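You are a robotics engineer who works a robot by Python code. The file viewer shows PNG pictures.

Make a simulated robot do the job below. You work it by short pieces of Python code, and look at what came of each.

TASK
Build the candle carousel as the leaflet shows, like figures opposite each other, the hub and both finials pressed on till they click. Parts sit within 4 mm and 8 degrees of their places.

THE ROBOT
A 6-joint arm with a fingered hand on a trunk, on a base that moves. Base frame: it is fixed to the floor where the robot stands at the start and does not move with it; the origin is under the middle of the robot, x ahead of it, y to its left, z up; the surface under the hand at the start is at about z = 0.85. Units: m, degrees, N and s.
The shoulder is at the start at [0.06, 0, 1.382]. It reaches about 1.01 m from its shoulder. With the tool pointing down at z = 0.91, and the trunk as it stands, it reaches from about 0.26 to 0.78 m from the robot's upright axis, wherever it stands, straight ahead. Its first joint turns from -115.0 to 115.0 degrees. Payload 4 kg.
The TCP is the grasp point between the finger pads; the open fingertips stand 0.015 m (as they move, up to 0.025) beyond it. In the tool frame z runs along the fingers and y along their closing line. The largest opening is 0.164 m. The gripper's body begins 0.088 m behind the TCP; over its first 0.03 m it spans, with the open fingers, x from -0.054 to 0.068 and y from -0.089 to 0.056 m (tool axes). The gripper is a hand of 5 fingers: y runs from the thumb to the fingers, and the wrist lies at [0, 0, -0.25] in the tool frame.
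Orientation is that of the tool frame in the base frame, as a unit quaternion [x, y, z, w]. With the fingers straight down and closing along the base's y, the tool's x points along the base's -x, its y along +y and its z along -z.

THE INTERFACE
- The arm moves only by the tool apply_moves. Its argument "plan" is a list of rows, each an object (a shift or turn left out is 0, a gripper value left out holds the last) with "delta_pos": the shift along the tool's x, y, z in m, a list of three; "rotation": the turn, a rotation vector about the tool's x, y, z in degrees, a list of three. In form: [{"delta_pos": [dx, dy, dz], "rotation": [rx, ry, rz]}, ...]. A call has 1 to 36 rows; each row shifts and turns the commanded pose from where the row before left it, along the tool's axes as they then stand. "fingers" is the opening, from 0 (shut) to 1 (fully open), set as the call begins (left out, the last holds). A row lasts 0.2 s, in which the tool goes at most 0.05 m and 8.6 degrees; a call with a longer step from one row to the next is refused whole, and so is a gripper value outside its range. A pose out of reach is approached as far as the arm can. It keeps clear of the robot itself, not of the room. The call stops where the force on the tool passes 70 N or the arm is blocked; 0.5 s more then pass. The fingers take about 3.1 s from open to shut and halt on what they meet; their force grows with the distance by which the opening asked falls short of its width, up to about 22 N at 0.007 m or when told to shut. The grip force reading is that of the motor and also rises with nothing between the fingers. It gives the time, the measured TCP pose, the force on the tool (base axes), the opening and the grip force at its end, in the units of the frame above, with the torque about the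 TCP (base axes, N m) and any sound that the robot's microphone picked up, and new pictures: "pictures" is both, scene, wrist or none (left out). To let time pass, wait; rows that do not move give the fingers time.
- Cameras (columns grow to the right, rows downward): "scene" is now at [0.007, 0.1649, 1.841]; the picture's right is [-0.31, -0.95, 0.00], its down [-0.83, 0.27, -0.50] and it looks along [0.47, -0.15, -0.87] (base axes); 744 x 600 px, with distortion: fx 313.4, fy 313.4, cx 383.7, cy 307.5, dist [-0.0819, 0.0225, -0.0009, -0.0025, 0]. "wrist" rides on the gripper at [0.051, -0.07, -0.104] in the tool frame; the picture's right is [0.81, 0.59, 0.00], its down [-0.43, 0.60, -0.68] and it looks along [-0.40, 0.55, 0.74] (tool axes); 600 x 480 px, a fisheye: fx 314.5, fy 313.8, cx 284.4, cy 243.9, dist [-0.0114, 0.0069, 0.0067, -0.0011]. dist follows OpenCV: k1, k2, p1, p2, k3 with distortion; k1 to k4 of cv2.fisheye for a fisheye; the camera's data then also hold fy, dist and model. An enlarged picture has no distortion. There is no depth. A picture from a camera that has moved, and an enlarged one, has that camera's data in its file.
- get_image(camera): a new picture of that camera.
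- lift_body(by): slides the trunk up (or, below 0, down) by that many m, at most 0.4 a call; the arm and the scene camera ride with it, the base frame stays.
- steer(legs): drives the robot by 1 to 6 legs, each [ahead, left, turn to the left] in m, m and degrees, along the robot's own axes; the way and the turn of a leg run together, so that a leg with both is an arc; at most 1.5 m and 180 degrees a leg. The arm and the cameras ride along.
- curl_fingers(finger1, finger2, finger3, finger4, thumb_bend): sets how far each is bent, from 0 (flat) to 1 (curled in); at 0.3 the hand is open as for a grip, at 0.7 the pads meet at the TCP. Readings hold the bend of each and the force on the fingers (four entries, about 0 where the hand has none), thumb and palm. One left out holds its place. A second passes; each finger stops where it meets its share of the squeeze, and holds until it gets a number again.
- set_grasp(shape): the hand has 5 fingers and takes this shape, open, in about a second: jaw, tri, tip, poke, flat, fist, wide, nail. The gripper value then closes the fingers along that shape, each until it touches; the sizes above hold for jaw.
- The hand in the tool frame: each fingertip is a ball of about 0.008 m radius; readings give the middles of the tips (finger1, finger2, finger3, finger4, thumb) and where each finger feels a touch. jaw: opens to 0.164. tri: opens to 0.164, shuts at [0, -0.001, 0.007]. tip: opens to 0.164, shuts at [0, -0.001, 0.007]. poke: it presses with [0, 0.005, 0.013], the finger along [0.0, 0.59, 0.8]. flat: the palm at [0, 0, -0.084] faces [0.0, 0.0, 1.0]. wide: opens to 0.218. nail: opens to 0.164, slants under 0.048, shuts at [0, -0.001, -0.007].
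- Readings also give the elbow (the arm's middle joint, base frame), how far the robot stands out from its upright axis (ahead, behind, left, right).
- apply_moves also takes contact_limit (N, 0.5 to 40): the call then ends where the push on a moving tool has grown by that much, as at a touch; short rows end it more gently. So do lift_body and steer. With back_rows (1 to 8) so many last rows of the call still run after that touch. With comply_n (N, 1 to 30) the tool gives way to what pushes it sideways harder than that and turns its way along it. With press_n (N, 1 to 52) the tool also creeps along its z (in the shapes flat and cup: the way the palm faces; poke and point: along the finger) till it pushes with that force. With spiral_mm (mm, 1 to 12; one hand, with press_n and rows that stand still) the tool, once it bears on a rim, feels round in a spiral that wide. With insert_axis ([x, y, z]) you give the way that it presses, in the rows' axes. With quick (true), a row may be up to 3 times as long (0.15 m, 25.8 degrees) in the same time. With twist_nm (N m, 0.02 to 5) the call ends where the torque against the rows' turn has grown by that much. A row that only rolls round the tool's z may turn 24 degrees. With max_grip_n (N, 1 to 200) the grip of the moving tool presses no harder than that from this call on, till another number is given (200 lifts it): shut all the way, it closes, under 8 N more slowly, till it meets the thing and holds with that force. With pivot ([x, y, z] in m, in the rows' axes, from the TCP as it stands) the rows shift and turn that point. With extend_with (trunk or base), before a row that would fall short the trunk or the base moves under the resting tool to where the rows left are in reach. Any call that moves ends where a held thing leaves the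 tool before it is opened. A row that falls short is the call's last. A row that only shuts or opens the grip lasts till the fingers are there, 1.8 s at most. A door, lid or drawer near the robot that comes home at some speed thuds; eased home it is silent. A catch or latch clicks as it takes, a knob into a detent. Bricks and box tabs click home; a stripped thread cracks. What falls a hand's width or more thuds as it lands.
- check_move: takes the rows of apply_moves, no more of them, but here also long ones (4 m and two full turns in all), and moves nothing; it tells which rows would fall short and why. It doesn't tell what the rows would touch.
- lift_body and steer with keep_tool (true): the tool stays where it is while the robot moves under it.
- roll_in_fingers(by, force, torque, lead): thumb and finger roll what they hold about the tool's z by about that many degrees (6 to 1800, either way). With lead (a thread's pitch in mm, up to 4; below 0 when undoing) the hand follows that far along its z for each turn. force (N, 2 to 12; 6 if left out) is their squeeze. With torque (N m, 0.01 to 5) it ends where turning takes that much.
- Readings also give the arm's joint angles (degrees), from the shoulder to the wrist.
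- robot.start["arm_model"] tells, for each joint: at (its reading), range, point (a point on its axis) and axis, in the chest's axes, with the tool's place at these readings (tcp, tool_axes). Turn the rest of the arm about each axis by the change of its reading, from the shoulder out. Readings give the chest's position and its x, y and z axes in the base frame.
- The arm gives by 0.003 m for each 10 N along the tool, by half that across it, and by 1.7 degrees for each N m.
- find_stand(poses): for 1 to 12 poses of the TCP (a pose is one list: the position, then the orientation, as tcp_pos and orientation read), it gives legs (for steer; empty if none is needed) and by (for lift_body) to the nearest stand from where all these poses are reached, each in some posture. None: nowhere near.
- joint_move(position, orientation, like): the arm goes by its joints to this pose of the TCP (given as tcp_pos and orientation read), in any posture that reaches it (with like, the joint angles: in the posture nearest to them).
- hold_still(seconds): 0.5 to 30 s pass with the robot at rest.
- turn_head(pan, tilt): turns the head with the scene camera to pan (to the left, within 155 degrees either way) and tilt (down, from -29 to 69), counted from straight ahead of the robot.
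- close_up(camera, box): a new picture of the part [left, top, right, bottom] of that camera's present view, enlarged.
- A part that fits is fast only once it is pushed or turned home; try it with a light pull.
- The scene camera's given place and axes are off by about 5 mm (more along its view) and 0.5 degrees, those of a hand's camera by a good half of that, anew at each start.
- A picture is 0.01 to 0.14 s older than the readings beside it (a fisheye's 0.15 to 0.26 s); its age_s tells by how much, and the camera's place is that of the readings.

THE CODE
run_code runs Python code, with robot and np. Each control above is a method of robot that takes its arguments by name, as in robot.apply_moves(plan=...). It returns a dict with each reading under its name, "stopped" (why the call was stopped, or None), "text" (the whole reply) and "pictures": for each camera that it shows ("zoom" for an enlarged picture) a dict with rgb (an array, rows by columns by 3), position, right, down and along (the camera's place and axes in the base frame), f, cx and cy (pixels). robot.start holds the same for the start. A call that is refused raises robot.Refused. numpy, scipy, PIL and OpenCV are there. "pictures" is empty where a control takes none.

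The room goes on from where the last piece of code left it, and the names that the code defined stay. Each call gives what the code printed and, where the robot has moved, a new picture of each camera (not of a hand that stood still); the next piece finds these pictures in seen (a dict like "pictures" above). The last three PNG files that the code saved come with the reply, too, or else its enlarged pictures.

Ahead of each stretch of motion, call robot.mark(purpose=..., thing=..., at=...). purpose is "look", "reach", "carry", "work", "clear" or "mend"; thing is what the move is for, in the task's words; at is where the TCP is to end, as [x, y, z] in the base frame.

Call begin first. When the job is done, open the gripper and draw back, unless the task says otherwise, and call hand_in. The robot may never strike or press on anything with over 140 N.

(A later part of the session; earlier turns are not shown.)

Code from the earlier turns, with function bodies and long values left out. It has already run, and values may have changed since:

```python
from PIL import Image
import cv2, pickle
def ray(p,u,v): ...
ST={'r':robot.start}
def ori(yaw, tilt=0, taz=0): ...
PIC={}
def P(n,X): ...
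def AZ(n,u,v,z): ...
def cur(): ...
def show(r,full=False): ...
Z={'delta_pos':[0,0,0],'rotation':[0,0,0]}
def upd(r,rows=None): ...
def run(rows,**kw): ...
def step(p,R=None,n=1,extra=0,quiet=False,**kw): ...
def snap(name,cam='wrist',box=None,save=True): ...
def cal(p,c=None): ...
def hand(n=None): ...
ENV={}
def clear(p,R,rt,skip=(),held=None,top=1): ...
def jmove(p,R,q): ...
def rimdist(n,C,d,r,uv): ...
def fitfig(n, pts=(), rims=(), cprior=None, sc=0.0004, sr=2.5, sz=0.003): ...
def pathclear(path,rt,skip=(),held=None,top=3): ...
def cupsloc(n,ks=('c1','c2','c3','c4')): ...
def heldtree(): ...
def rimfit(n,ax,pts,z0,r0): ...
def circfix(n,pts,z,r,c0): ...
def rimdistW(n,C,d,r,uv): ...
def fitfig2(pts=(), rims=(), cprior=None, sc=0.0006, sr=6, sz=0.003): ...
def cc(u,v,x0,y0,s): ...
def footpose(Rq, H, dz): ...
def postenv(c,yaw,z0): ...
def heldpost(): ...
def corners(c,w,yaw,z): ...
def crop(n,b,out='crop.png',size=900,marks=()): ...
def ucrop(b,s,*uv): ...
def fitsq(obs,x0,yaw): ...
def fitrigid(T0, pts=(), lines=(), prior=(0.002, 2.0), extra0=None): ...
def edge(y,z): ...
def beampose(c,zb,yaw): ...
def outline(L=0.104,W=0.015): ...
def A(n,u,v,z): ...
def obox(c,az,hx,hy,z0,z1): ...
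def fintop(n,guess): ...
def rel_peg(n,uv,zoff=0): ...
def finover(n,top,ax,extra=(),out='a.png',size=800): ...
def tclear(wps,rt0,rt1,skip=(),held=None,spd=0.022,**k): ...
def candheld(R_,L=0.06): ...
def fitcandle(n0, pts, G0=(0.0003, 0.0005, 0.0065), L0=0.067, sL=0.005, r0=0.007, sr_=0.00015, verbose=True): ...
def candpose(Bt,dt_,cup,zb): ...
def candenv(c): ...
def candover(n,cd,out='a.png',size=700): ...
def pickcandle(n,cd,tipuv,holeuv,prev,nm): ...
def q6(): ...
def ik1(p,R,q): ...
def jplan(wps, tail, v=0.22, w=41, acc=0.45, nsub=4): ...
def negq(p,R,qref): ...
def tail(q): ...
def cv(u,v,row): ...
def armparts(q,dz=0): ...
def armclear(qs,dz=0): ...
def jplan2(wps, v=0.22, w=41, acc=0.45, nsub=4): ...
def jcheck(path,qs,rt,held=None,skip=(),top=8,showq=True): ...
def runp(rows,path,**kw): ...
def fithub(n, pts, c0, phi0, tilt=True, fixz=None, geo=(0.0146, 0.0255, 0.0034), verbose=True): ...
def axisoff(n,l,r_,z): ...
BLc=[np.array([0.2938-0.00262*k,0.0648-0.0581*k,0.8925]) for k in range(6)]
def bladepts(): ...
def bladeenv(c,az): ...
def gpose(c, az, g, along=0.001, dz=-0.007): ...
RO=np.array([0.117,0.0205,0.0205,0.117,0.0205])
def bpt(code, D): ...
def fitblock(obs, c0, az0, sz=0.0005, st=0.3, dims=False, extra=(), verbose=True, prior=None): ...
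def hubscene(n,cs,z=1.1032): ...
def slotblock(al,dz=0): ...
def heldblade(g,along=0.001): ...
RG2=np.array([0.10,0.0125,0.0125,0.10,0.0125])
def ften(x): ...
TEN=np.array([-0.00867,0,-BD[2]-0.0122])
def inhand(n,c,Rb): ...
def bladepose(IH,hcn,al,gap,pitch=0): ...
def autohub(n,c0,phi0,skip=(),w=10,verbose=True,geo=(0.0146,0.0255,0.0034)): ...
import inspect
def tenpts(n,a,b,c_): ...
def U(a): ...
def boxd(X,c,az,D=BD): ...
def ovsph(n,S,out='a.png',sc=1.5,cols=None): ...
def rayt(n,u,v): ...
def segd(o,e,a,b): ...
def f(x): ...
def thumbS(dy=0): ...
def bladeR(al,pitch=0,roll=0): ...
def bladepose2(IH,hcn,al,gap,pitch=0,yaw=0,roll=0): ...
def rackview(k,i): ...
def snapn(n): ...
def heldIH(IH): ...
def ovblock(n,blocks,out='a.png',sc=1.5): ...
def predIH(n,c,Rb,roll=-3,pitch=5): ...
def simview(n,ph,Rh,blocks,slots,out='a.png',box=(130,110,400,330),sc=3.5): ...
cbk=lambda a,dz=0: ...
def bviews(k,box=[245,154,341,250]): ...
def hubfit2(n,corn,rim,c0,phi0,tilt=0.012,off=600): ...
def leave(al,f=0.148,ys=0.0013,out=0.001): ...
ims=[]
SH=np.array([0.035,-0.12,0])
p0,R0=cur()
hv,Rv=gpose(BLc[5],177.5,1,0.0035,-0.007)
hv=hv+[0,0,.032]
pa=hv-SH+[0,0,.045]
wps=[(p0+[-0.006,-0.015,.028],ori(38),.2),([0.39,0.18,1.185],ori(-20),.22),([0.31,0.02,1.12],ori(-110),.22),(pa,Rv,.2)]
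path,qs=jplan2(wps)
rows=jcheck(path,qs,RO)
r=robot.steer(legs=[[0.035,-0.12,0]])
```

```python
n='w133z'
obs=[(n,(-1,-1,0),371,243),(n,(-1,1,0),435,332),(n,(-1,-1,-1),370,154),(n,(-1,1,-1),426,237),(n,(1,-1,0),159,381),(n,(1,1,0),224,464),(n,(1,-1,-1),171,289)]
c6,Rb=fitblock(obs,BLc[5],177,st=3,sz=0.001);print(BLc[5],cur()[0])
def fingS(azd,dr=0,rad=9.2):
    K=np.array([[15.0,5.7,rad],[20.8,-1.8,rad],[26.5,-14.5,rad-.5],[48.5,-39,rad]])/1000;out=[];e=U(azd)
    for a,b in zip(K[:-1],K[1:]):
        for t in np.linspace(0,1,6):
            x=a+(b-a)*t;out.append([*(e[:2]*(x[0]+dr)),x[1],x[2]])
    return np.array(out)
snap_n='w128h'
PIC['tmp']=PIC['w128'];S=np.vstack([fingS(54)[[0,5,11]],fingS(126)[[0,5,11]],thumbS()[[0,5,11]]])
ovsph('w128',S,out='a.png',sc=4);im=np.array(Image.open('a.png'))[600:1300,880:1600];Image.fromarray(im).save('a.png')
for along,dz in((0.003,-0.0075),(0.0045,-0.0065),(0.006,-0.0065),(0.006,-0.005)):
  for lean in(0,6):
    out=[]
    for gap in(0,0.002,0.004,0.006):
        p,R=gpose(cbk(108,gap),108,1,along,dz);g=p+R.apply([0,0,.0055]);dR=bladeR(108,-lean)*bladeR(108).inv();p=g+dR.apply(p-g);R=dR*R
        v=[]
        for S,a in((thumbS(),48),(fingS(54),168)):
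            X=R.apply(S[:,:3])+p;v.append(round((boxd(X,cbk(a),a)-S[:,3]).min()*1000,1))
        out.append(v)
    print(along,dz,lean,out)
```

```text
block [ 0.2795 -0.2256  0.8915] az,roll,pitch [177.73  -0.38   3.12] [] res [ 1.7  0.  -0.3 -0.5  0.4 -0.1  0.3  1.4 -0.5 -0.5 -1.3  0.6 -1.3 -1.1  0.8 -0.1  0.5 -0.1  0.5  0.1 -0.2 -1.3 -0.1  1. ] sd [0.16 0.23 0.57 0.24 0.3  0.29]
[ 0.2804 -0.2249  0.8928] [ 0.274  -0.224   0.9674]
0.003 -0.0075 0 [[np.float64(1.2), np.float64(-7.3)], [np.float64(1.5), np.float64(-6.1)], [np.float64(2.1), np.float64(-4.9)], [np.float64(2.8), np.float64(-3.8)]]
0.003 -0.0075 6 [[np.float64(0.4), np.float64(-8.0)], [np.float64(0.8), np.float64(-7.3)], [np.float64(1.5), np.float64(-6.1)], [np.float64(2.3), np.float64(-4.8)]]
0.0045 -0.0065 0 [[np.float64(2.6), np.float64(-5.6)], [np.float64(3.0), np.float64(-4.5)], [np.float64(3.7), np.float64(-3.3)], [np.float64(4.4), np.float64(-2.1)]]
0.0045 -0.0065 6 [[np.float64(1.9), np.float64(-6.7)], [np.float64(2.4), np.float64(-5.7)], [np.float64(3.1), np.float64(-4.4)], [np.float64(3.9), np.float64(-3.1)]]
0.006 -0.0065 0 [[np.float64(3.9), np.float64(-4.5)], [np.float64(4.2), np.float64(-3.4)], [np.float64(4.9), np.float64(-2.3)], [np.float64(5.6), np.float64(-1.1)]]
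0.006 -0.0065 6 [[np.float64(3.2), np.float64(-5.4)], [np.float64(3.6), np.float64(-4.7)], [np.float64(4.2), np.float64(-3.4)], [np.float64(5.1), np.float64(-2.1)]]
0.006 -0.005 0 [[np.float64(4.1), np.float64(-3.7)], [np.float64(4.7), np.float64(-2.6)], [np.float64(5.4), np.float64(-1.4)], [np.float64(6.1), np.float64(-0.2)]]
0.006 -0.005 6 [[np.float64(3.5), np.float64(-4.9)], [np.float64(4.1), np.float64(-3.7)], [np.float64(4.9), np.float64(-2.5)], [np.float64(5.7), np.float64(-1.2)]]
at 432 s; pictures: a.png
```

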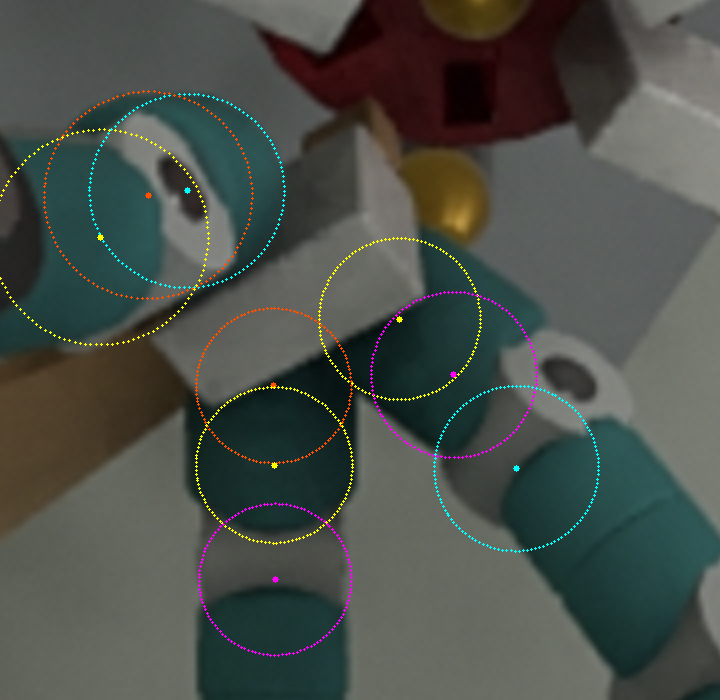

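```python
def physS(azd,rt=0.013):
    K=np.array([[rt*1000,5.5,8],[25.5+(rt*1000-13)*.85,-12,8.5],[48.5,-39,9.5]])/1000;out=[];e=U(azd)
    for a,b in zip(K[:-1],K[1:]):
        for t in np.linspace(0,1,9):
            x=a+(b-a)*t;out.append([*(e[:2]*x[0]),x[1],x[2]])
    return np.array(out)
for along,dz in((0.0035,-0.007),(0.005,-0.0065),(0.006,-0.006)):
  for lean in(-5,0,5):
    out=[]
    for gap in(0,0.002,0.004,0.006):
        p,R=gpose(cbk(108,gap),108,1,along,dz);g=p+R.apply([0,0,.0055]);dR=bladeR(108,-lean)*bladeR(108).inv();p=g+dR.apply(p-g);R=dR*R
        v=[]
        for S,a in((physS(270),48),(physS(54),168)):
            X=R.apply(S[:,:3])+p;v.append(float(round((boxd(X,cbk(a),a)-S[:,3]).min()*1000,1)))
        out.append(v)
    print(along,dz,lean,out)
sv=ST['pose'];ST['pose']=gpose(c6,177.5,1,0.005,-0.0065);p0,R0=cur()
path,qs=jplan2([(p0+[0,0,.025],R0,.06),(p0+[0.003,0.012,.11],ori(-163),.22),([0.32,-0.04,1.13],ori(-95),.22)])
for p,R in path[:6]:print(np.round((p-p0)*1000,1),np.round((R*R0.inv()).as_rotvec()*57.3,2))
ST['pose']=sv
```

```text
0.0035 -0.007 -5 [[5.6, -2.6], [6.2, -1.6], [6.8, -0.6], [7.4, 0.5]]
0.0035 -0.007 0 [[4.9, -3.7], [5.6, -2.5], [6.3, -1.4], [7.1, -0.3]]
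0.0035 -0.007 5 [[4.1, -4.8], [4.9, -3.5], [5.8, -2.3], [6.6, -1.0]]
0.005 -0.0065 -5 [[7.0, -1.2], [7.6, -0.3], [8.2, 0.8], [8.8, 1.8]]
0.005 -0.0065 0 [[6.2, -2.3], [7.0, -1.1], [7.7, -0.1], [8.5, 1.1]]
0.005 -0.0065 5 [[5.5, -3.4], [6.3, -2.2], [7.2, -1.0], [8.0, 0.3]]
0.006 -0.006 -5 [[8.0, -0.2], [8.6, 0.7], [9.2, 1.8], [9.7, 2.8]]
0.006 -0.006 0 [[7.2, -1.3], [8.0, -0.1], [8.7, 0.9], [9.4, 2.1]]
0.006 -0.006 5 [[6.5, -2.4], [7.3, -1.2], [8.2, 0.0], [9.0, 1.3]]
[ 0. -0.  2.] [-0.  0. -0.]
[0.1 0.  8.9] [-0.    0.    0.06]
[ 0.4  0.5 22. ] [-0.    0.    0.95]
[ 1.4  2.8 44.7] [0.   0.   4.81]
[ 2.9  7.5 75.4] [ 0.   -0.   11.68]
[  5.   16.4 103.8] [ 0.   -0.   19.41]
at 432 s; pictures: none, as the robot has not moved
```

```python
pk,Rk=gpose(c6,177.6,1,0.005,-0.0068);print(pk)
path,qs=jplan2([(pk+[0,0,.03],Rk,.15),(pk,Rk,.07)],acc=.35)
rows=jcheck(path,qs,RO,top=4)
r=runp(rows,path)
snap('w134b','wrist',box=[250,150,346,246],save=False);snap('w134','wrist',save=False)
Image.fromarray(PIC['w134b']['rgb']).save('a.png')
```

```text
[ 0.2744 -0.2268  0.8912]
[[13, 57, 113, -1, 10, 80], [13, 64, 109, 0, 7, 79], [13, 68, 106, 0, 6, 79]]
clearance [(1.4, 'blade5', 2, 6), (5.2, 'rack', 2, 6), (21.7, 'table', 2, 6), (32.3, 'leaflet', 0, 6)]
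arm to lamp (0.232, 0, 0, array([ 0.173, -0.201,  1.603]))
6 rows; max 0.19 0.022 every row is in reach
pose [ 0.2748 -0.2268  0.8915] z [-0.0007 -0.0019 -1.    ] yaw 177.67 {'stopped': None, 'tcp_pos': [0.275, -0.2275, 0.8912], 'contact_force': [-0.1, 0.1, -0.4], 'ft_torque': [-0.02, -0.01, 0.0], 'opening': 0.0261, 'grasp_force': 0.0, 'finger forces': [0.0, 0.1, 0.1, 0.0, 0.1, 0.0], 'joint angles': [13.1, 67.8, 0.0, 106.3, -0.2, 5.8, 79.2]}
err [ 0.4936 -0.0255  0.3103] [-0.1083  0.0381  0.066 ]
at 434 s; pictures: scene, wrist, a.png
```

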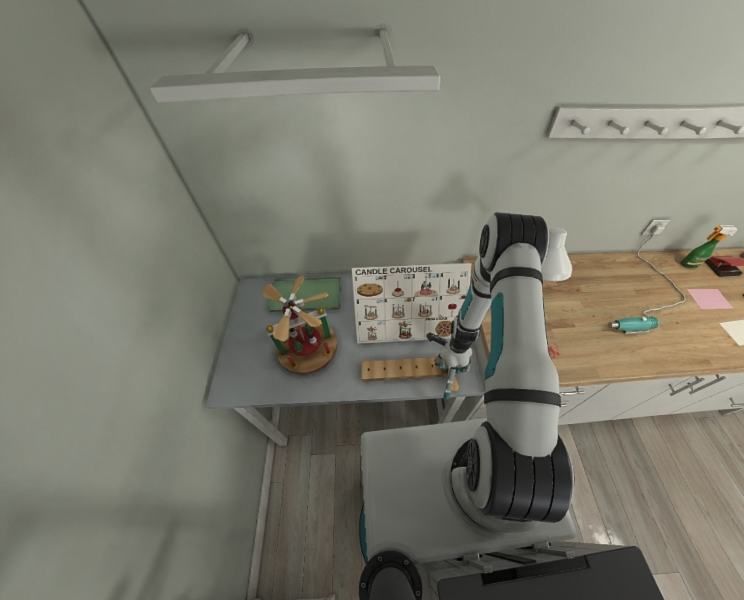

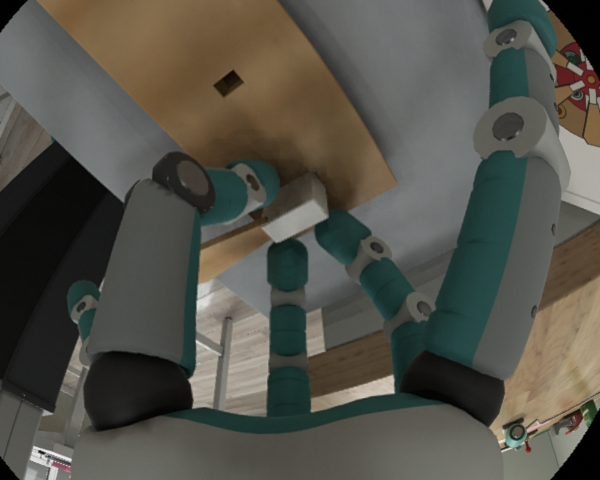

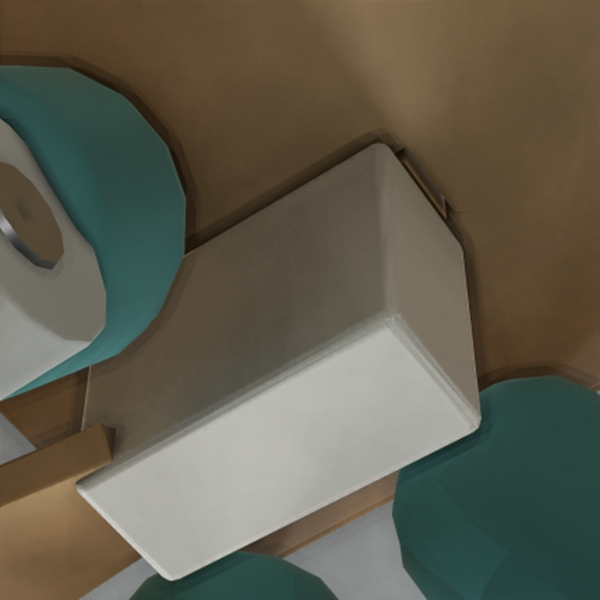

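```python
n='w134b'
obs=[(n,(-1,-1,0),392,315),(n,(-1,1,0),483,425),(n,(-1,-1,-1),382,140),(n,(-1,1,-1),462,245),(n,(1,-1,0),74,485),(n,(1,1,0),169,583),(n,((1,-1,0),(1,-1,-1)),88,372)]
hp_,hR_=hand(n)
c,Rb=fitblock(obs,c6,177,sz=.002,st=5);IH=inhand(n,c,Rb);print(IH[0]*1000)
```

```text
block [ 0.2796 -0.2245  0.8921] az,roll,pitch [177.31  -0.31   2.74] [] res [ 0.6  0.3 -0.4 -1.1 -0.4  0.7  0.5  1.2 -0.7 -0.8 -0.6  0.6 -0.3 -0.1  0.3  1.  -0.2 -0.4 -0.   0.3 -0.1  0.5] sd [0.16 0.23 0.36 0.29 0.36 0.32]
[ 4.6511 -2.5038 -0.5771]
at 434 s; pictures: none, as the robot has not moved
```

```python
r=run([{'delta_pos':[-0.0003,-0.0014,0.0006],'rotation':[0,0,0]},Z],fingers=0.05,max_grip_n=12);show(r);print(r['fingertips'])
snap('w135b','wrist',box=[250,150,346,246],save=False);snap('w135','wrist',save=False)
Image.fromarray(PIC['w135b']['rgb']).save('a.png')
```

```text
pose [ 0.2744 -0.225   0.891 ] z [-0.0005 -0.0016 -1.    ] yaw 177.69 {'stopped': None, 'tcp_pos': [0.2746, -0.225, 0.8908], 'contact_force': [0.5, -0.4, 1.2], 'ft_torque': [-0.04, -0.01, -0.04], 'opening': 0.0128, 'grasp_force': 11.3, 'finger forces': [0.0, 1.2, 1.6, 0.0, 2.5, 0.0], 'joint angles': [12.9, 67.9, 0.0, 106.5, -0.2, 5.5, 79.4]}
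  extra {'touch': [None, [0.0079, 0.0041, 0.0074], [-0.0092, 0.0052, 0.0061], None, [-0.0001, -0.0081, 0.0056]]}
[[0.1116, -0.0362, -0.0102], [0.0078, 0.0107, 0.0058], [-0.008, 0.0138, 0.0065], [-0.1131, -0.0364, -0.0104], [0.0, -0.0143, 0.0071]]
at 435 s; pictures: scene, wrist, a.png
```

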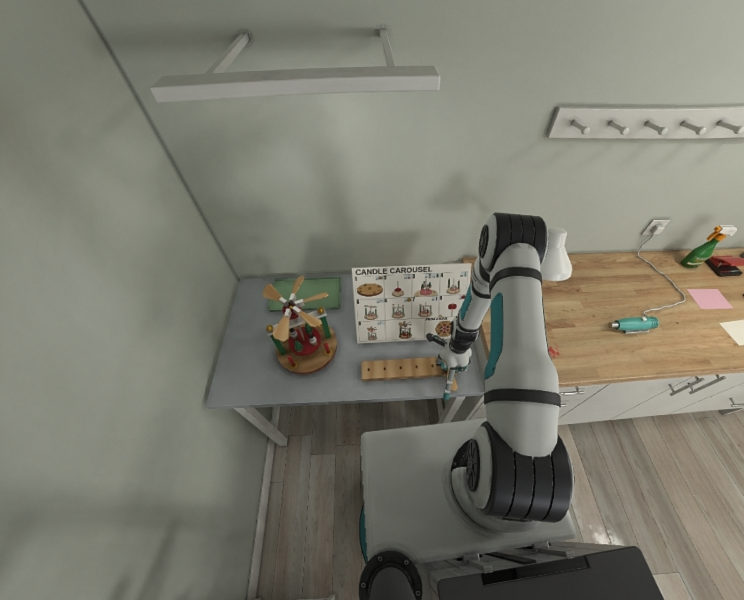

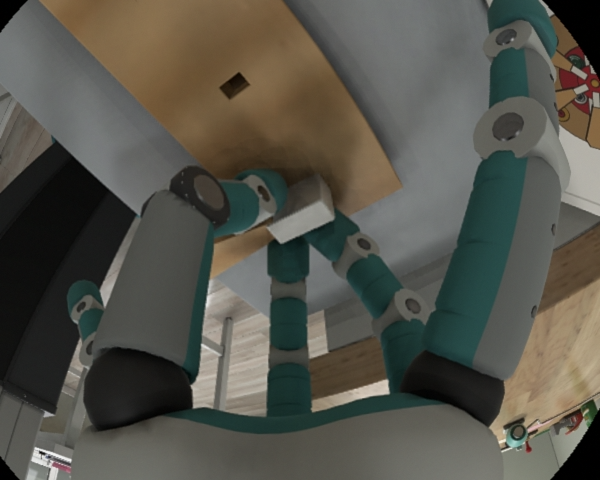

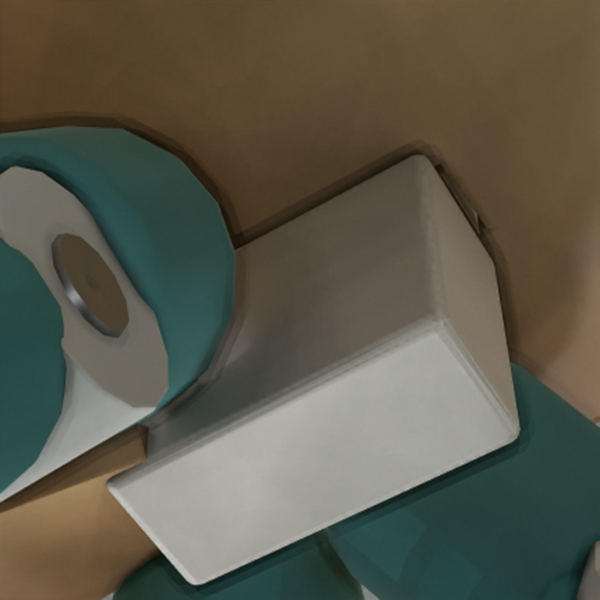

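```python
r=robot.hold_still(seconds=0.5);upd(r,[Z]);show(r);print(r['fingertips'])
snap('w136b','wrist',box=[250,150,346,246],save=False);snap('w136','wrist',save=False)
Image.fromarray(PIC['w136b']['rgb']).save('a.png')
```

```text
pose [ 0.2744 -0.2248  0.8909] z [-0.0004 -0.0015 -1.    ] yaw 177.71 {'stopped': None, 'tcp_pos': [0.2748, -0.2247, 0.8904], 'contact_force': [-0.1, 0.3, 0.8], 'ft_torque': [0.0, -0.03, 0.02], 'opening': 0.0162, 'grasp_force': 12.2, 'finger forces': [0.1, 5.3, 5.5, 0.0, 9.2, 0.1], 'joint angles': [12.9, 67.9, 0.0, 106.4, -0.1, 5.5, 79.4]}
  extra {'mean force': [0.43, -0.25, -0.23], 'touch': [None, [0.0058, 0.0065, 0.0046], [-0.007, 0.0066, 0.005], None, [0.0001, -0.0075, 0.0047]]}
[[0.103, -0.0334, -0.0031], [0.007, 0.0102, 0.006], [-0.0073, 0.0116, 0.0045], [-0.1021, -0.0336, -0.0031], [-0.0002, -0.0135, 0.0046]]
at 435 s; pictures: scene, wrist, a.png
```

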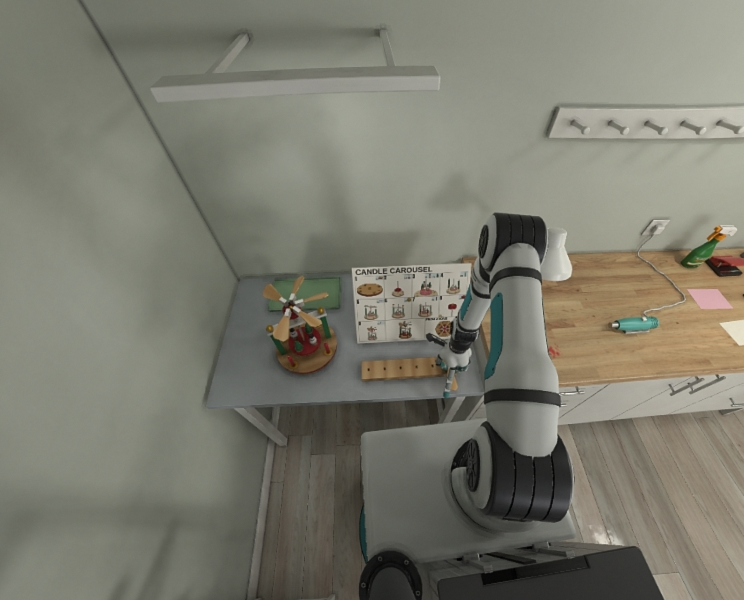

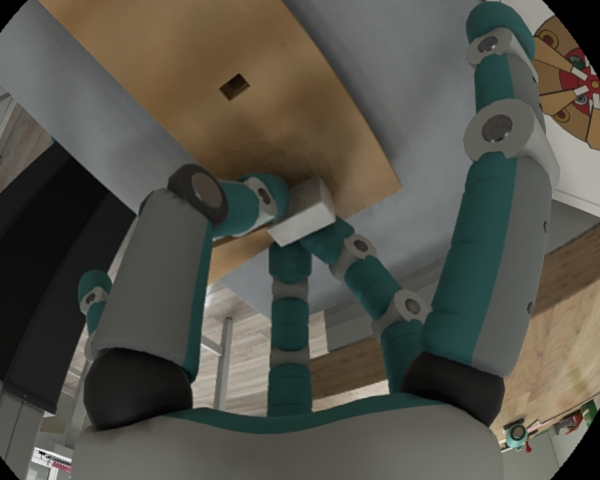

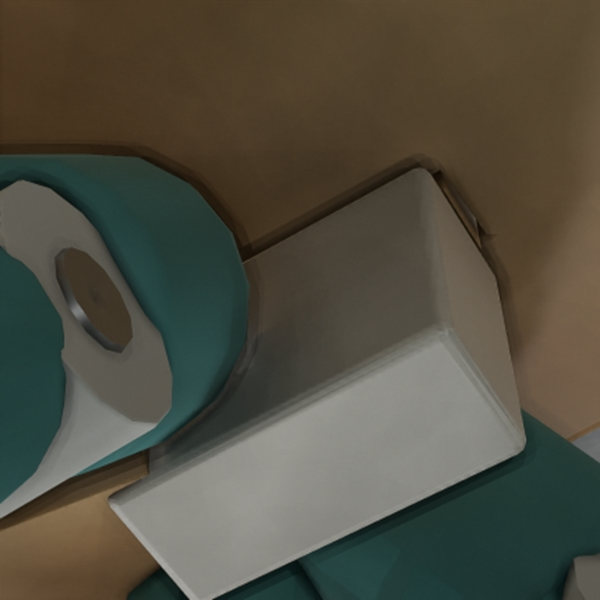

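```python
n='w136b'
obs=[(n,(-1,-1,0),447,331),(n,(-1,1,0),528,449),(n,(-1,-1,-1),424,165),(n,(1,-1,0),106,499),(n,(-1,1,-1),497,278),(n,((-1,1,0),(1,1,0)),220,597)]
hp_,hR_=hand(n)
c,Rb=fitblock(obs,hp_+[0,0,0.002],177,sz=.002,st=5);IH=inhand(n,c,Rb);print(IH[0]*1000)
ENV.pop('blade5',None)
p0,R0=cur()
wps=[(p0+[0,0,.022],R0,.04),(p0+[0,0,.05],ori(-178),.15),([0.292,-0.175,1.05],ori(-130),.22)]
path,qs=jplan2(wps)
rows=jcheck(path,qs,RG2,held=heldIH(IH),skip=('rack',),top=5)
robot.mark(purpose='carry',thing='blade',at=[0.422,0.322,1.127])
r=runp(rows,path)
snap('w137b','wrist',box=[250,150,346,246],save=False);snap('w137','wrist',save=False)
Image.fromarray(PIC['w137b']['rgb']).save('a.png')
```

```text
block [ 0.2817 -0.2237  0.8942] az,roll,pitch [174.57   1.75   0.4 ] [] res [ 0.3  0.7 -0.6 -0.7 -0.5  0.6  0.4  0.5 -0.4  0.2 -1.1  0.6 -0.4 -0.3  0.3 -0.9  0.7  0.4  0.1] sd [0.18 0.32 0.46 0.35 0.37 0.31]
[ 7.1644 -1.3456 -3.3703]
[[13, 68, 106, -1, 6, 80], [13, 66, 107, -1, 6, 80], [13, 62, 111, 0, 8, 76], [11, 56, 114, 0, 10, 64], [9, 50, 116, 0, 13, 51], [7, 45, 118, 0, 16, 39], [6, 44, 119, 0, 18, 34]]
clearance [(7.3, 'table', 9, 0), (37.6, 'leaflet', 0, 0), (142.4, 'leafback', 0, 0), (241.1, 'stand', 0, 0), (274.5, 'b228', 0, 13)]
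arm to lamp (0.22, 12, 5, array([ 0.133, -0.158,  1.674]))
13 rows; max 7.79 0.02 every row is in reach
pose [ 0.2922 -0.1756  1.0511] z [ 0.0043 -0.0007 -1.    ] yaw -130.08 {'stopped': None, 'tcp_pos': [0.2918, -0.1763, 1.0506], 'contact_force': [0.8, 0.1, 0.9], 'ft_torque': [-0.02, -0.03, -0.03], 'opening': 0.0153, 'grasp_force': 11.9, 'finger forces': [0.1, 5.4, 6.5, 0.1, 11.1, 0.0], 'joint angles': [6.0, 43.2, 0.0, 119.2, -0.1, 17.3, 33.9]}
  extra {'touch': [None, [0.0067, 0.0043, 0.0058], [-0.0077, 0.0058, 0.0042], None, [-0.0004, -0.0088, 0.0048]]}
err [ 0.2509 -0.627   1.1464] [-0.0424 -0.2486 -0.0809]
at 438 s; pictures: scene, wrist, a.png
```

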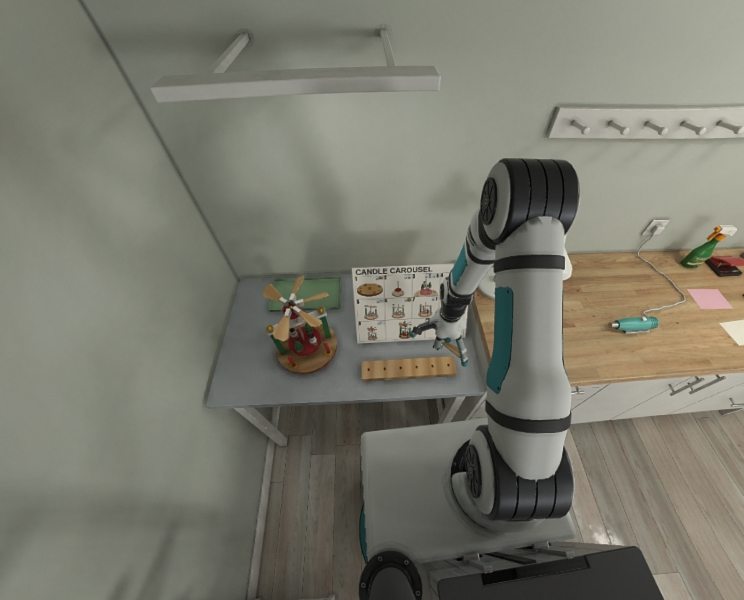

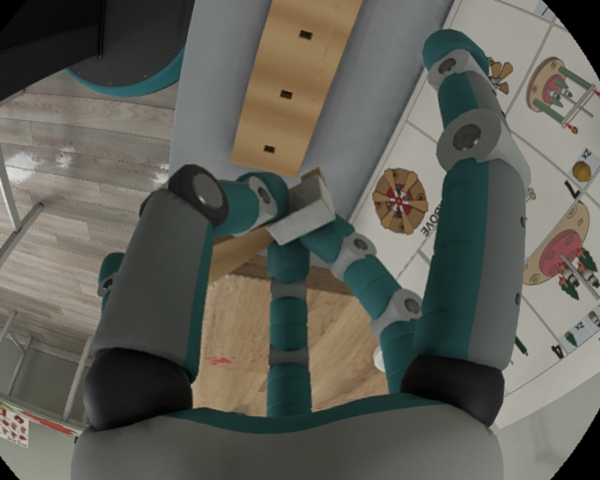

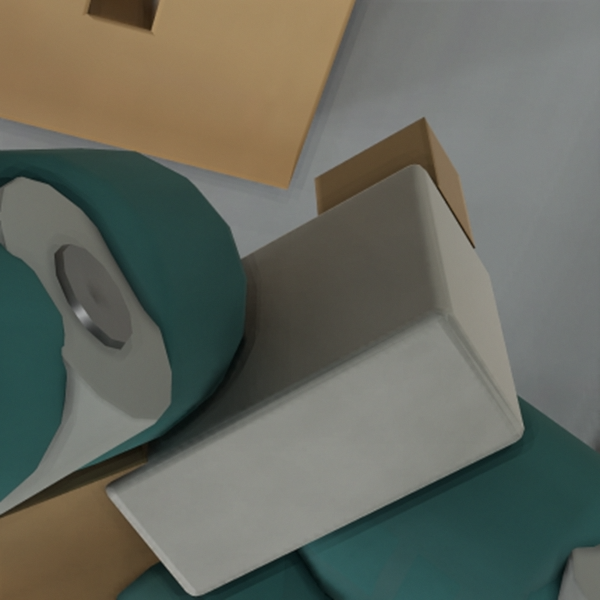

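```python
n='w137b'
obs=[(n,(-1,-1,0),444,313),(n,(-1,1,0),526,436),(n,(-1,-1,-1),418,162),(n,(1,-1,0),104,487),(n,(-1,1,-1),489,275),(n,(1,1,0),192,599)]
hp_,hR_=hand(n);ex=tenpts(n,(424,117),(459,175),(315,179))
c,Rb=fitblock(obs,hp_+[0,0,0.002],230,sz=.003,st=10,extra=ex);IH=inhand(n,c,Rb);print(IH[0]*1000)
hcn=np.array([0.4315,0.2900,1.1020]);al=108
for a in(168,228,288,348,48):ENV['b%d'%a]=bladeenv(cbk(a,0.0005),a)
def lastclear(p,R):
    v=[]
    for S,a in((physS(270),48),(physS(54),168),(thumbS(),48),(fingS(54,0.0005,10),168)):
        X=R.apply(S[:,:3])+p;v.append(float(round((boxd(X,cbk(a),a)-S[:,3]).min()*1000,1)))
    return v
for gap in(0.012,0.004,0,-0.004,-0.006,-0.008,-0.012):
    p,R=bladepose2(IH,hcn,al,gap,0.5,0);print(gap,lastclear(p,R),np.round(ik1(p,R,np.array([-38,70,45,0,60,-160.])),1))
hp,hR=bladepose2(IH,hcn,al,0.014,0.5,0);print(hp)
p0,R0=cur()
wps=[([0.33,-0.03,1.15],ori(-65),.22),([0.385,0.16,1.19],ori(15),.22),(hp+[-0.002,-0.012,0.034],ori(96),.2),(hp+[0.0,0,0.016],hR,.15),(hp,hR,.08)]
path,qs=jplan2(wps)
rows=jcheck(path,qs,RG2,held=heldIH(IH),top=10)
```

```text
block [ 0.2955 -0.1686  1.054 ] az,roll,pitch [225.98   3.46  -1.45] [] res [ 0.4  0.8 -0.4 -0.7 -0.8  0.3 -0.6  0.9 -0.6 -0.  -0.6  0.5  0.1 -1.4  0.8  0.6  0.6 -0.5  0.2  0.3 -0.1  0.2  0.1 -0.   0.2  0.5 -0.2  0.3  0.3 -0.1] sd [0.12 0.28 0.38 0.3  0.3  0.26]
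[ 7.4176 -2.0428 -2.8338]
0.012 [18.2, 11.4, 14.9, 7.8] [ -40.5   64.4   55.4   -3.7   58.  -159.6]
0.004 [14.2, 6.0, 10.7, 1.9] [ -40.5   65.2   55.2   -3.8   57.4 -159.6]
0 [13.1, 3.7, 9.5, -0.4] [ -40.5   65.6   55.    -3.8   57.2 -159.6]
-0.004 [12.0, 1.3, 8.5, -2.8] [ -40.5   66.    54.9   -3.8   56.9 -159.5]
-0.006 [11.5, 0.2, 8.0, -3.9] [ -40.5   66.2   54.8   -3.8   56.8 -159.5]
-0.008 [10.9, -1.0, 7.5, -5.1] [ -40.5   66.4   54.7   -3.8   56.7 -159.5]
-0.012 [9.9, -3.2, 7.1, -6.5] [ -40.5   66.8   54.5   -3.8   56.4 -159.5]
[0.4181 0.3237 1.1466]
[[6, 43, 119, 0, 18, 33], [2, 40, 119, 0, 20, 24], [-3, 38, 119, 0, 24, 13], [-7, 35, 117, 0, 28, 1], [-11, 33, 115, 0, 32, -10], [-15, 34, 111, 0, 35, -22], [-19, 35, 107, 0, 38, -35], [-22, 37, 102, 0, 41, -47], [-26, 39, 97, 0, 44, -60], [-28, 42, 91, 0, 48, -73], [-31, 45, 85, 0, 50, -86], [-33, 48, 80, 0, 52, -100], [-35, 51, 74, 0, 55, -114], [-37, 55, 67, 0, 58, -128], [-38, 60, 59, 0, 61, -143], [-40, 62, 56, -2, 61, -155], [-41, 64, 56, -4, 58, -160]]
clearance [(8.8, 'b168', 9, 34), (8.9, 'b48', 9, 34), (10.0, 'hub', 9, 34), (21.5, 'b348', 0, 34), (22.9, 'b228', 9, 34), (26.2, 'shaft', 9, 34), (28.4, 'b288', 9, 33), (102.3, 'leafback', 3, 17), (107.9, 'leaflet', 3, 18), (116.5, 'finB', 9, 19)]
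arm to lamp (0.182, 19, 8, array([0.099, 0.004, 1.675]))
34 rows; max 8.2 0.023 every row is in reach
at 438 s; pictures: scene, wrist
```

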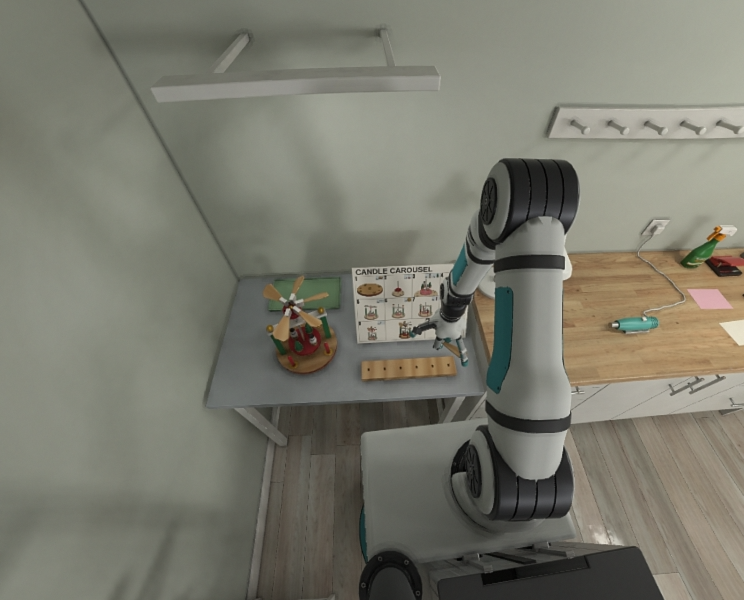

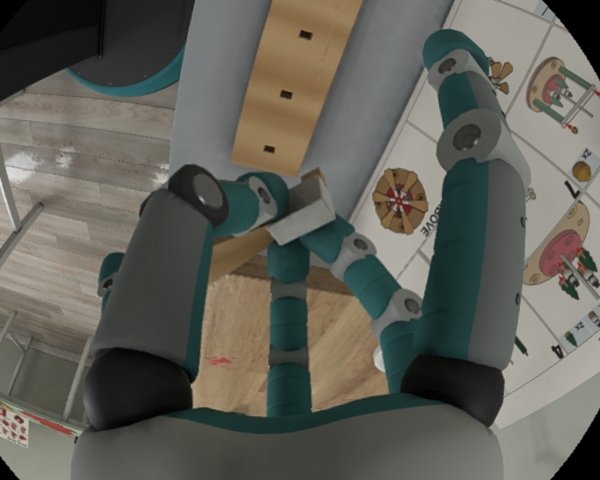

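```python
for gap in(0.004,0,-0.004,-0.006,-0.008,-0.010,-0.012):
    p,R=bladepose2(IH,hcn,al,gap,2.2,-0.7,2.2);print(gap,lastclear(p,R),clear(p,R,RG2,top=3,skip=('b168','b48')))
hp,hR=bladepose2(IH,hcn,al,0.014,2.2,-0.7,2.2);print(hp)
wps=[([0.33,-0.03,1.15],ori(-65),.22),([0.385,0.16,1.19],ori(15),.22),(hp+[-0.002,-0.012,0.034],ori(96),.2),(hp+[0.0,0,0.016],hR,.15),(hp,hR,.08)]
path,qs=jplan2(wps)
rows=jcheck(path,qs,RG2,held=heldIH(IH),top=6,showq=False);print(qs[-1])
r=runp(rows,path)
bviews(138,box=[250,150,346,246])
```

```text
0.004 [13.8, 7.3, 10.2, 3.2] [(14.8, 'b348', 0), (17.6, 'hub', 1), (21.6, 'b228', 1)]
0 [12.7, 5.1, 9.1, 1.0] [(12.7, 'b348', 0), (13.6, 'hub', 1), (19.4, 'b228', 1)]
-0.004 [11.6, 2.9, 8.1, -1.2] [(9.6, 'hub', 1), (11.0, 'b348', 0), (17.6, 'b228', 1)]
-0.006 [11.1, 1.9, 7.6, -2.3] [(7.7, 'hub', 1), (10.4, 'b348', 0), (16.9, 'b228', 1)]
-0.008 [10.5, 0.8, 7.2, -3.4] [(5.7, 'hub', 1), (10.0, 'b348', 0), (16.2, 'b228', 1)]
-0.01 [10.0, -0.3, 7.0, -3.9] [(3.7, 'hub', 1), (9.6, 'b348', 0), (15.7, 'b228', 1)]
-0.012 [9.4, -1.3, 6.9, -4.6] [(1.7, 'hub', 1), (9.0, 'b348', 0), (15.2, 'b228', 1)]
[0.4191 0.325  1.1462]
clearance [(8.8, 'b48', 9, 33), (9.1, 'b168', 9, 33), (10.2, 'hub', 9, 33), (21.8, 'b348', 0, 33), (23.2, 'b228', 9, 33), (26.3, 'shaft', 9, 33)]
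arm to lamp (0.182, 19, 8, array([0.101, 0.009, 1.671]))
33 rows; max 8.2 0.023 every row is in reach
[ -40.8095   67.3415   49.5839   -4.3415   63.6263 -158.6523]
pose [0.4194 0.3257 1.1458] z [ 0.0363 -0.057  -0.9977] yaw 111.4 {'stopped': None, 'tcp_pos': [0.4187, 0.3251, 1.145], 'contact_force': [0.2, -0.6, -0.1], 'ft_torque': [0.04, -0.05, -0.03], 'opening': 0.0155, 'grasp_force': 12.3, 'finger forces': [0.0, 5.7, 7.5, 0.3, 12.8, 0.0], 'joint angles': [-40.7, 66.7, 0.0, 50.5, -4.2, 63.3, -159.0]}
  extra {'touch': [None, [0.0089, 0.0051, 0.0055], [-0.0089, 0.0059, 0.0042], None, [0.0008, -0.0078, 0.0047]]}
err [ 0.2932  0.7205 -0.3388] [0.0291 0.0612 0.1166]
at 446 s; pictures: scene, wrist, a.png
```

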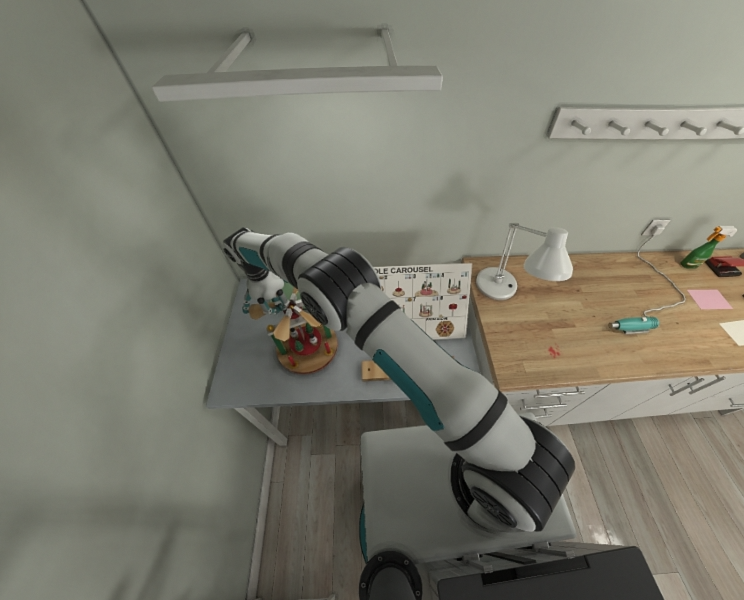

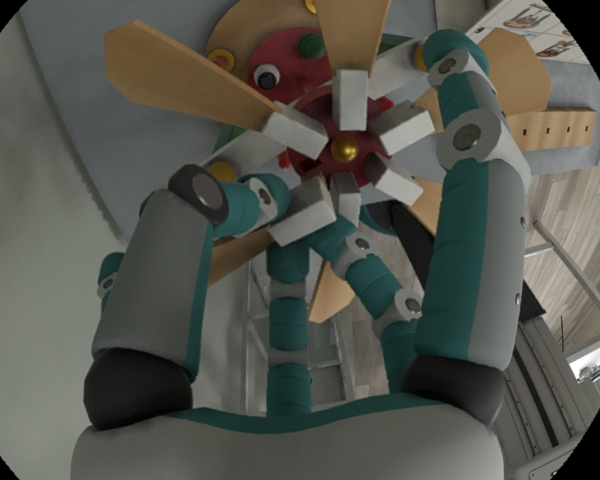

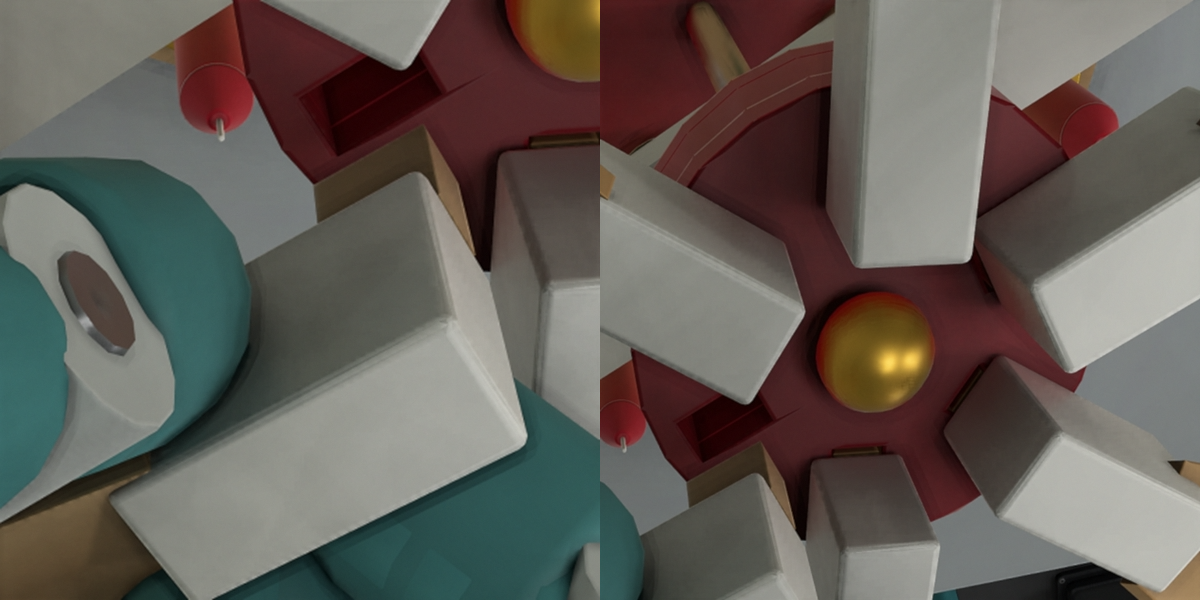

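```python
n='w138b'
obs=[(n,(-1,-1,0),451,319),(n,(-1,1,0),529,441),(n,(-1,-1,-1),418,169),(n,(1,-1,0),109,497),(n,(-1,1,-1),488,285),(n,((-1,1,0),(1,1,0)),218,598),(n,((1,-1,0),(1,1,0)),185,595)]
hp_,hR_=hand(n);ex=tenpts(n,(424,124),(459,182),(314,185))
c,Rb=fitblock(obs,hp_+[0,0,0.003],108,sz=.003,st=10,extra=ex);IH=inhand(n,c,Rb);print(IH[0]*1000)
h2,phi2=hubfit2('w138h',[(677,421),(703,462),(778,419),(832,452)],[(634,362),(646,400),(664,448),(686,478),(688,186),(745,132),(826,89),(992,97),(1030,118),(1066,152),(1085,378),(978,496),(933,520)],hcn,48)
tb=c+Rb.apply(TEN)
print('tenon-slot',bladeR(phi2+60).inv().apply(tb-h2-U(phi2+60)*0.02005)*1000)
S3=np.array([AZ(n,*uv,h2[2]) for uv in((298,97),(337,156),(446,92))]);print(bladeR(108).inv().apply(S3-tb)*1000)
# neighbour on the finger side
h='w138h'
obs=[(h,(-1,-1,-1),210,459),(h,(-1,1,-1),303,453),(h,(-1,-1,0),244,549),(h,(-1,1,0),340,542),(h,((-1,1,0),(1,1,0)),335,597),(h,((-1,-1,0),(1,-1,0)),241,597)]
cn,Rn=fitblock(obs,h2+U(168)*0.0285+[0,0,.0217],168,sz=.001,st=3)
print(bladeR(168).inv().apply(cn-h2)*1000)
```

```text
block [0.4235 0.3195 1.1497] az,roll,pitch [107.25   2.2    1.15] [] res [ 0.5  0.  -0.3 -1.1  0.1  0.8  0.6  0.1 -0.3 -0.3  0.5  0.3 -0.1 -0.3  0.1 -0.4  1.2 -0.1  0.4  0.  -0.2  0.5  0.1 -0.3  0.1  0.2  0.3  0.2  0.1] sd [0.29 0.07 0.4  0.3  0.3  0.25]
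[ 7.5276 -1.6168 -3.3388]
w138h hub [0.4322 0.2901 1.1019] phi 47.93 tilt [-0.61 -0.27] res [ 0.9 -2.6 -0.4  0.1  1.1 -0.1  0.3 -1.1 -0.4  0.3  1.6 -1.2 -0.8 -0.5  0.3 -0.4 -0.5  0.9  0.2  2.  -4.4 -0.9 -0.4 -0. ]
tenon-slot [ 1.2271  0.6394 14.1216]
[[  4.4021  -4.2007 -14.1216]
 [  4.4052   2.5355 -14.1216]
 [ -6.5336   2.6185 -14.1216]]
block [0.4034 0.2965 1.1243] az,roll,pitch [168.74  -0.03   1.78] [] res [-0.9 -2.8  0.8  0.7  1.8 -0.7 -0.2  0.4  0.1  0.1 -1.6  0.2 -0.6 -0.7  0.8 -0.   0.6] sd [0.55 0.18 0.89 0.65 0.45 0.43]
[29.5416 -0.2563 22.4792]
at 446 s; pictures: none, as the robot has not moved
```

```python
hcn=h2;al=107.9
pp,Rp=bladepose2(IH,hcn,al,0.0035,2.0,-0.6,2.2);print(pp-cur()[0],(Rp*cur()[1].inv()).as_rotvec()*57.3)
r=step(pp,Rp,n=2)
bviews(139,box=[250,150,346,246])
snap('w139z','wrist',box=[286,156,330,200],save=False)
im=PIC['w139z']['rgb'].astype(float);Image.fromarray(np.clip(255*(im/190)**0.7,0,255).astype(np.uint8)).save('b.png')
```

```text
[ 0.0009 -0.0006 -0.0109] [-0.807  -0.2542  0.0272]
pose [0.4203 0.3248 1.1352] z [ 0.0394 -0.071  -0.9967] yaw 111.41 {'stopped': None, 'tcp_pos': [0.4193, 0.325, 1.1361], 'contact_force': [0.4, 0.8, -0.9], 'ft_torque': [0.01, -0.01, 0.01], 'opening': 0.0155, 'grasp_force': 11.8, 'finger forces': [0.0, 5.7, 7.4, 0.2, 12.8, 0.0], 'joint angles': [-40.8, 68.1, 0.0, 49.4, -5.0, 63.3, -158.4]}
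  extra {'touch': [None, [0.0073, 0.0052, 0.006], [-0.0086, 0.0065, 0.0036], None, [-0.0002, -0.0083, 0.0052]]}
  err mm [ 0.023  -0.3656  0.2179]
at 447 s; pictures: scene, wrist, a.png, b.png
```

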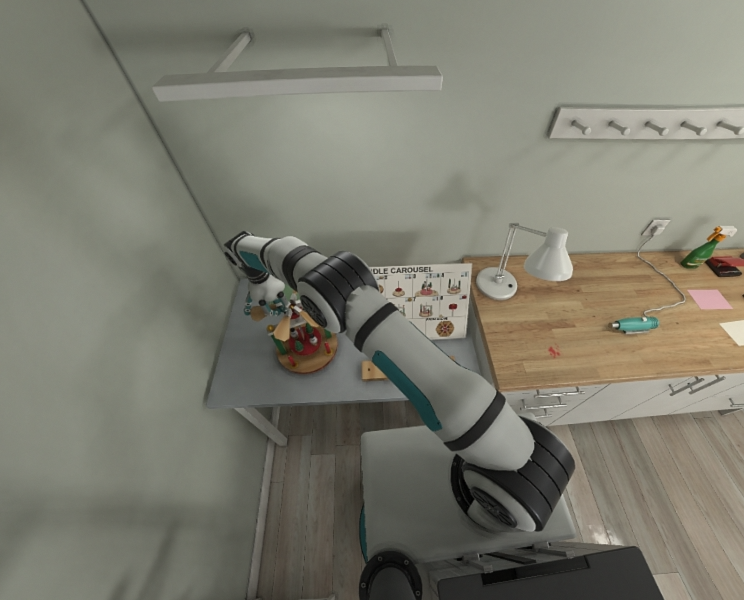

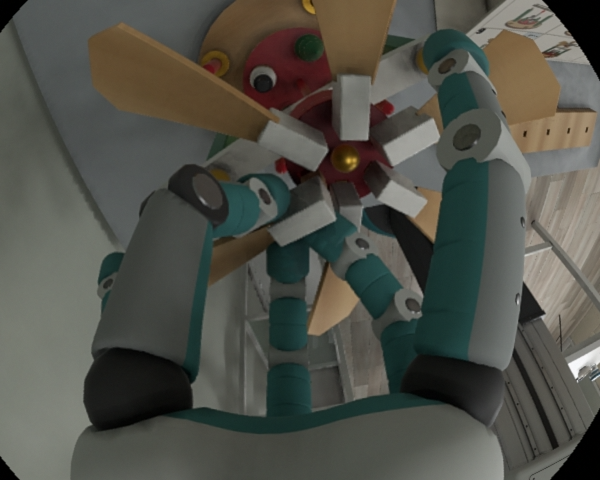

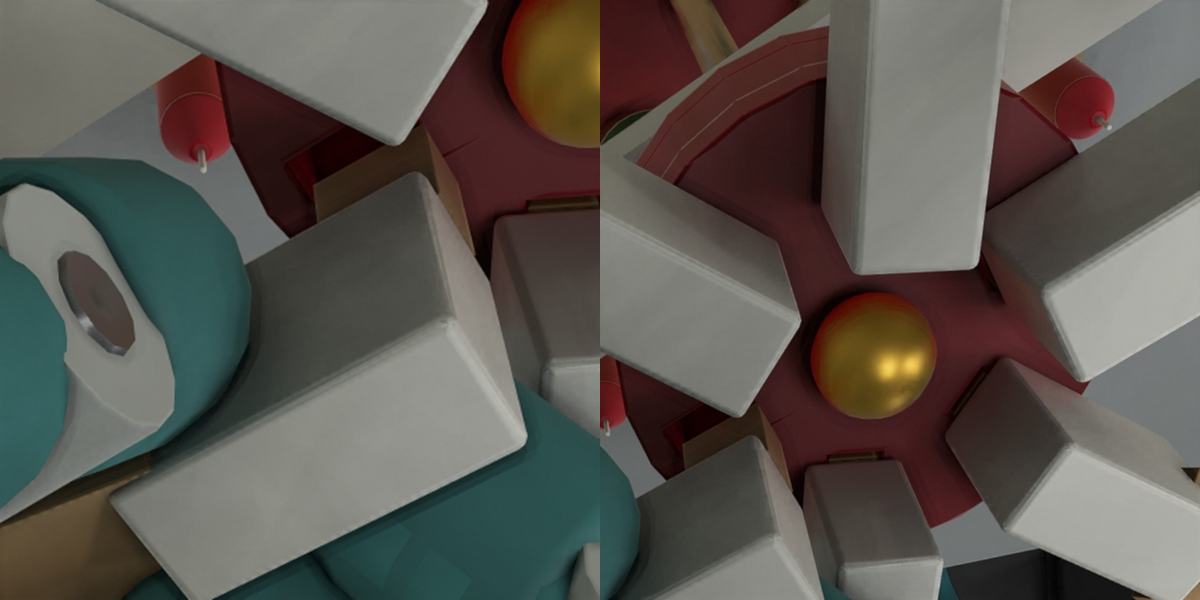

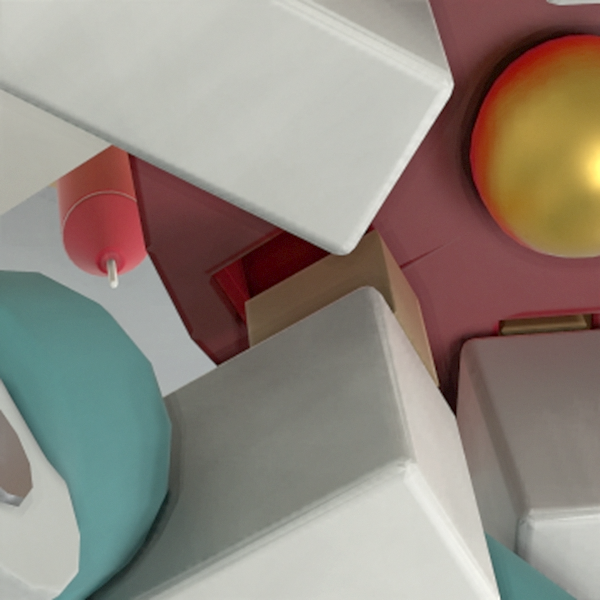

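```python
n='w139z';hp_,hR_=hand(n);c=hR_.apply(IH[0])+hp_;Rb=hR_*IH[1];tb=c+Rb.apply(TEN)
h2,phi2=hubfit2('w139h',[(662,428),(771,423),(828,453)],[(628,410),(650,461),(664,478),(676,184),(738,126),(824,79),(1005,89),(1040,116),(1075,150),(982,500),(932,527)],hcn,48)
print('tenon-slot',bladeR(phi2+60).inv().apply(tb-h2-U(phi2+60)*0.02005)*1000)
Bq=bladeR(108).inv()
for z_ in(h2[2],tb[2]-0.0037):
    S3=np.array([AZ(n,*uv,z_) for uv in((211,274),(402,266))]);print(Bq.apply(S3-tb)*1000,Bq.apply(S3.mean(0)-tb)*1000)
T3=np.array([AZ(n,*uv,tb[2]) for uv in((377,229),(419,299),(246,301))]);print(Bq.apply(T3-tb)*1000)
o=ray(cal(n),300,300)[0];e=(tb-o)/np.linalg.norm(tb-o);print('ray',Bq.apply(e/-e[2]),(Bq*Rb).as_rotvec()*57.3)
```

```text
w139h hub [0.4328 0.2909 1.1015] phi 47.62 tilt [ 0.55 -0.37] res [-0.3  1.1  0.4  0.  -1.2  0.5  0.8 -1.2  0.  -0.3 -0.3 -1.3 -0.   1.1  1.9  0.9 -0.2  0.8 -0.5 -0.1]
tenon-slot [-0.9584  1.0354  4.1008]
[[ 6.4738 -4.4489 -4.1008]
 [-4.8541  2.5977 -4.1008]] [ 0.8099 -0.9256 -4.1008]
[[ 6.4006 -4.6414 -3.7   ]
 [-4.8952  2.3852 -3.7   ]] [ 0.7527 -1.1281 -3.7   ]
[[-5.1593 -2.914   0.    ]
 [-5.0796  3.2629  0.    ]
 [ 4.7938 -3.3517  0.    ]]
ray [ 0.1411  0.5271 -1.    ] [ 2.2804  1.9582 -0.7671]
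at 447 s; pictures: none, as the robot has not moved
```

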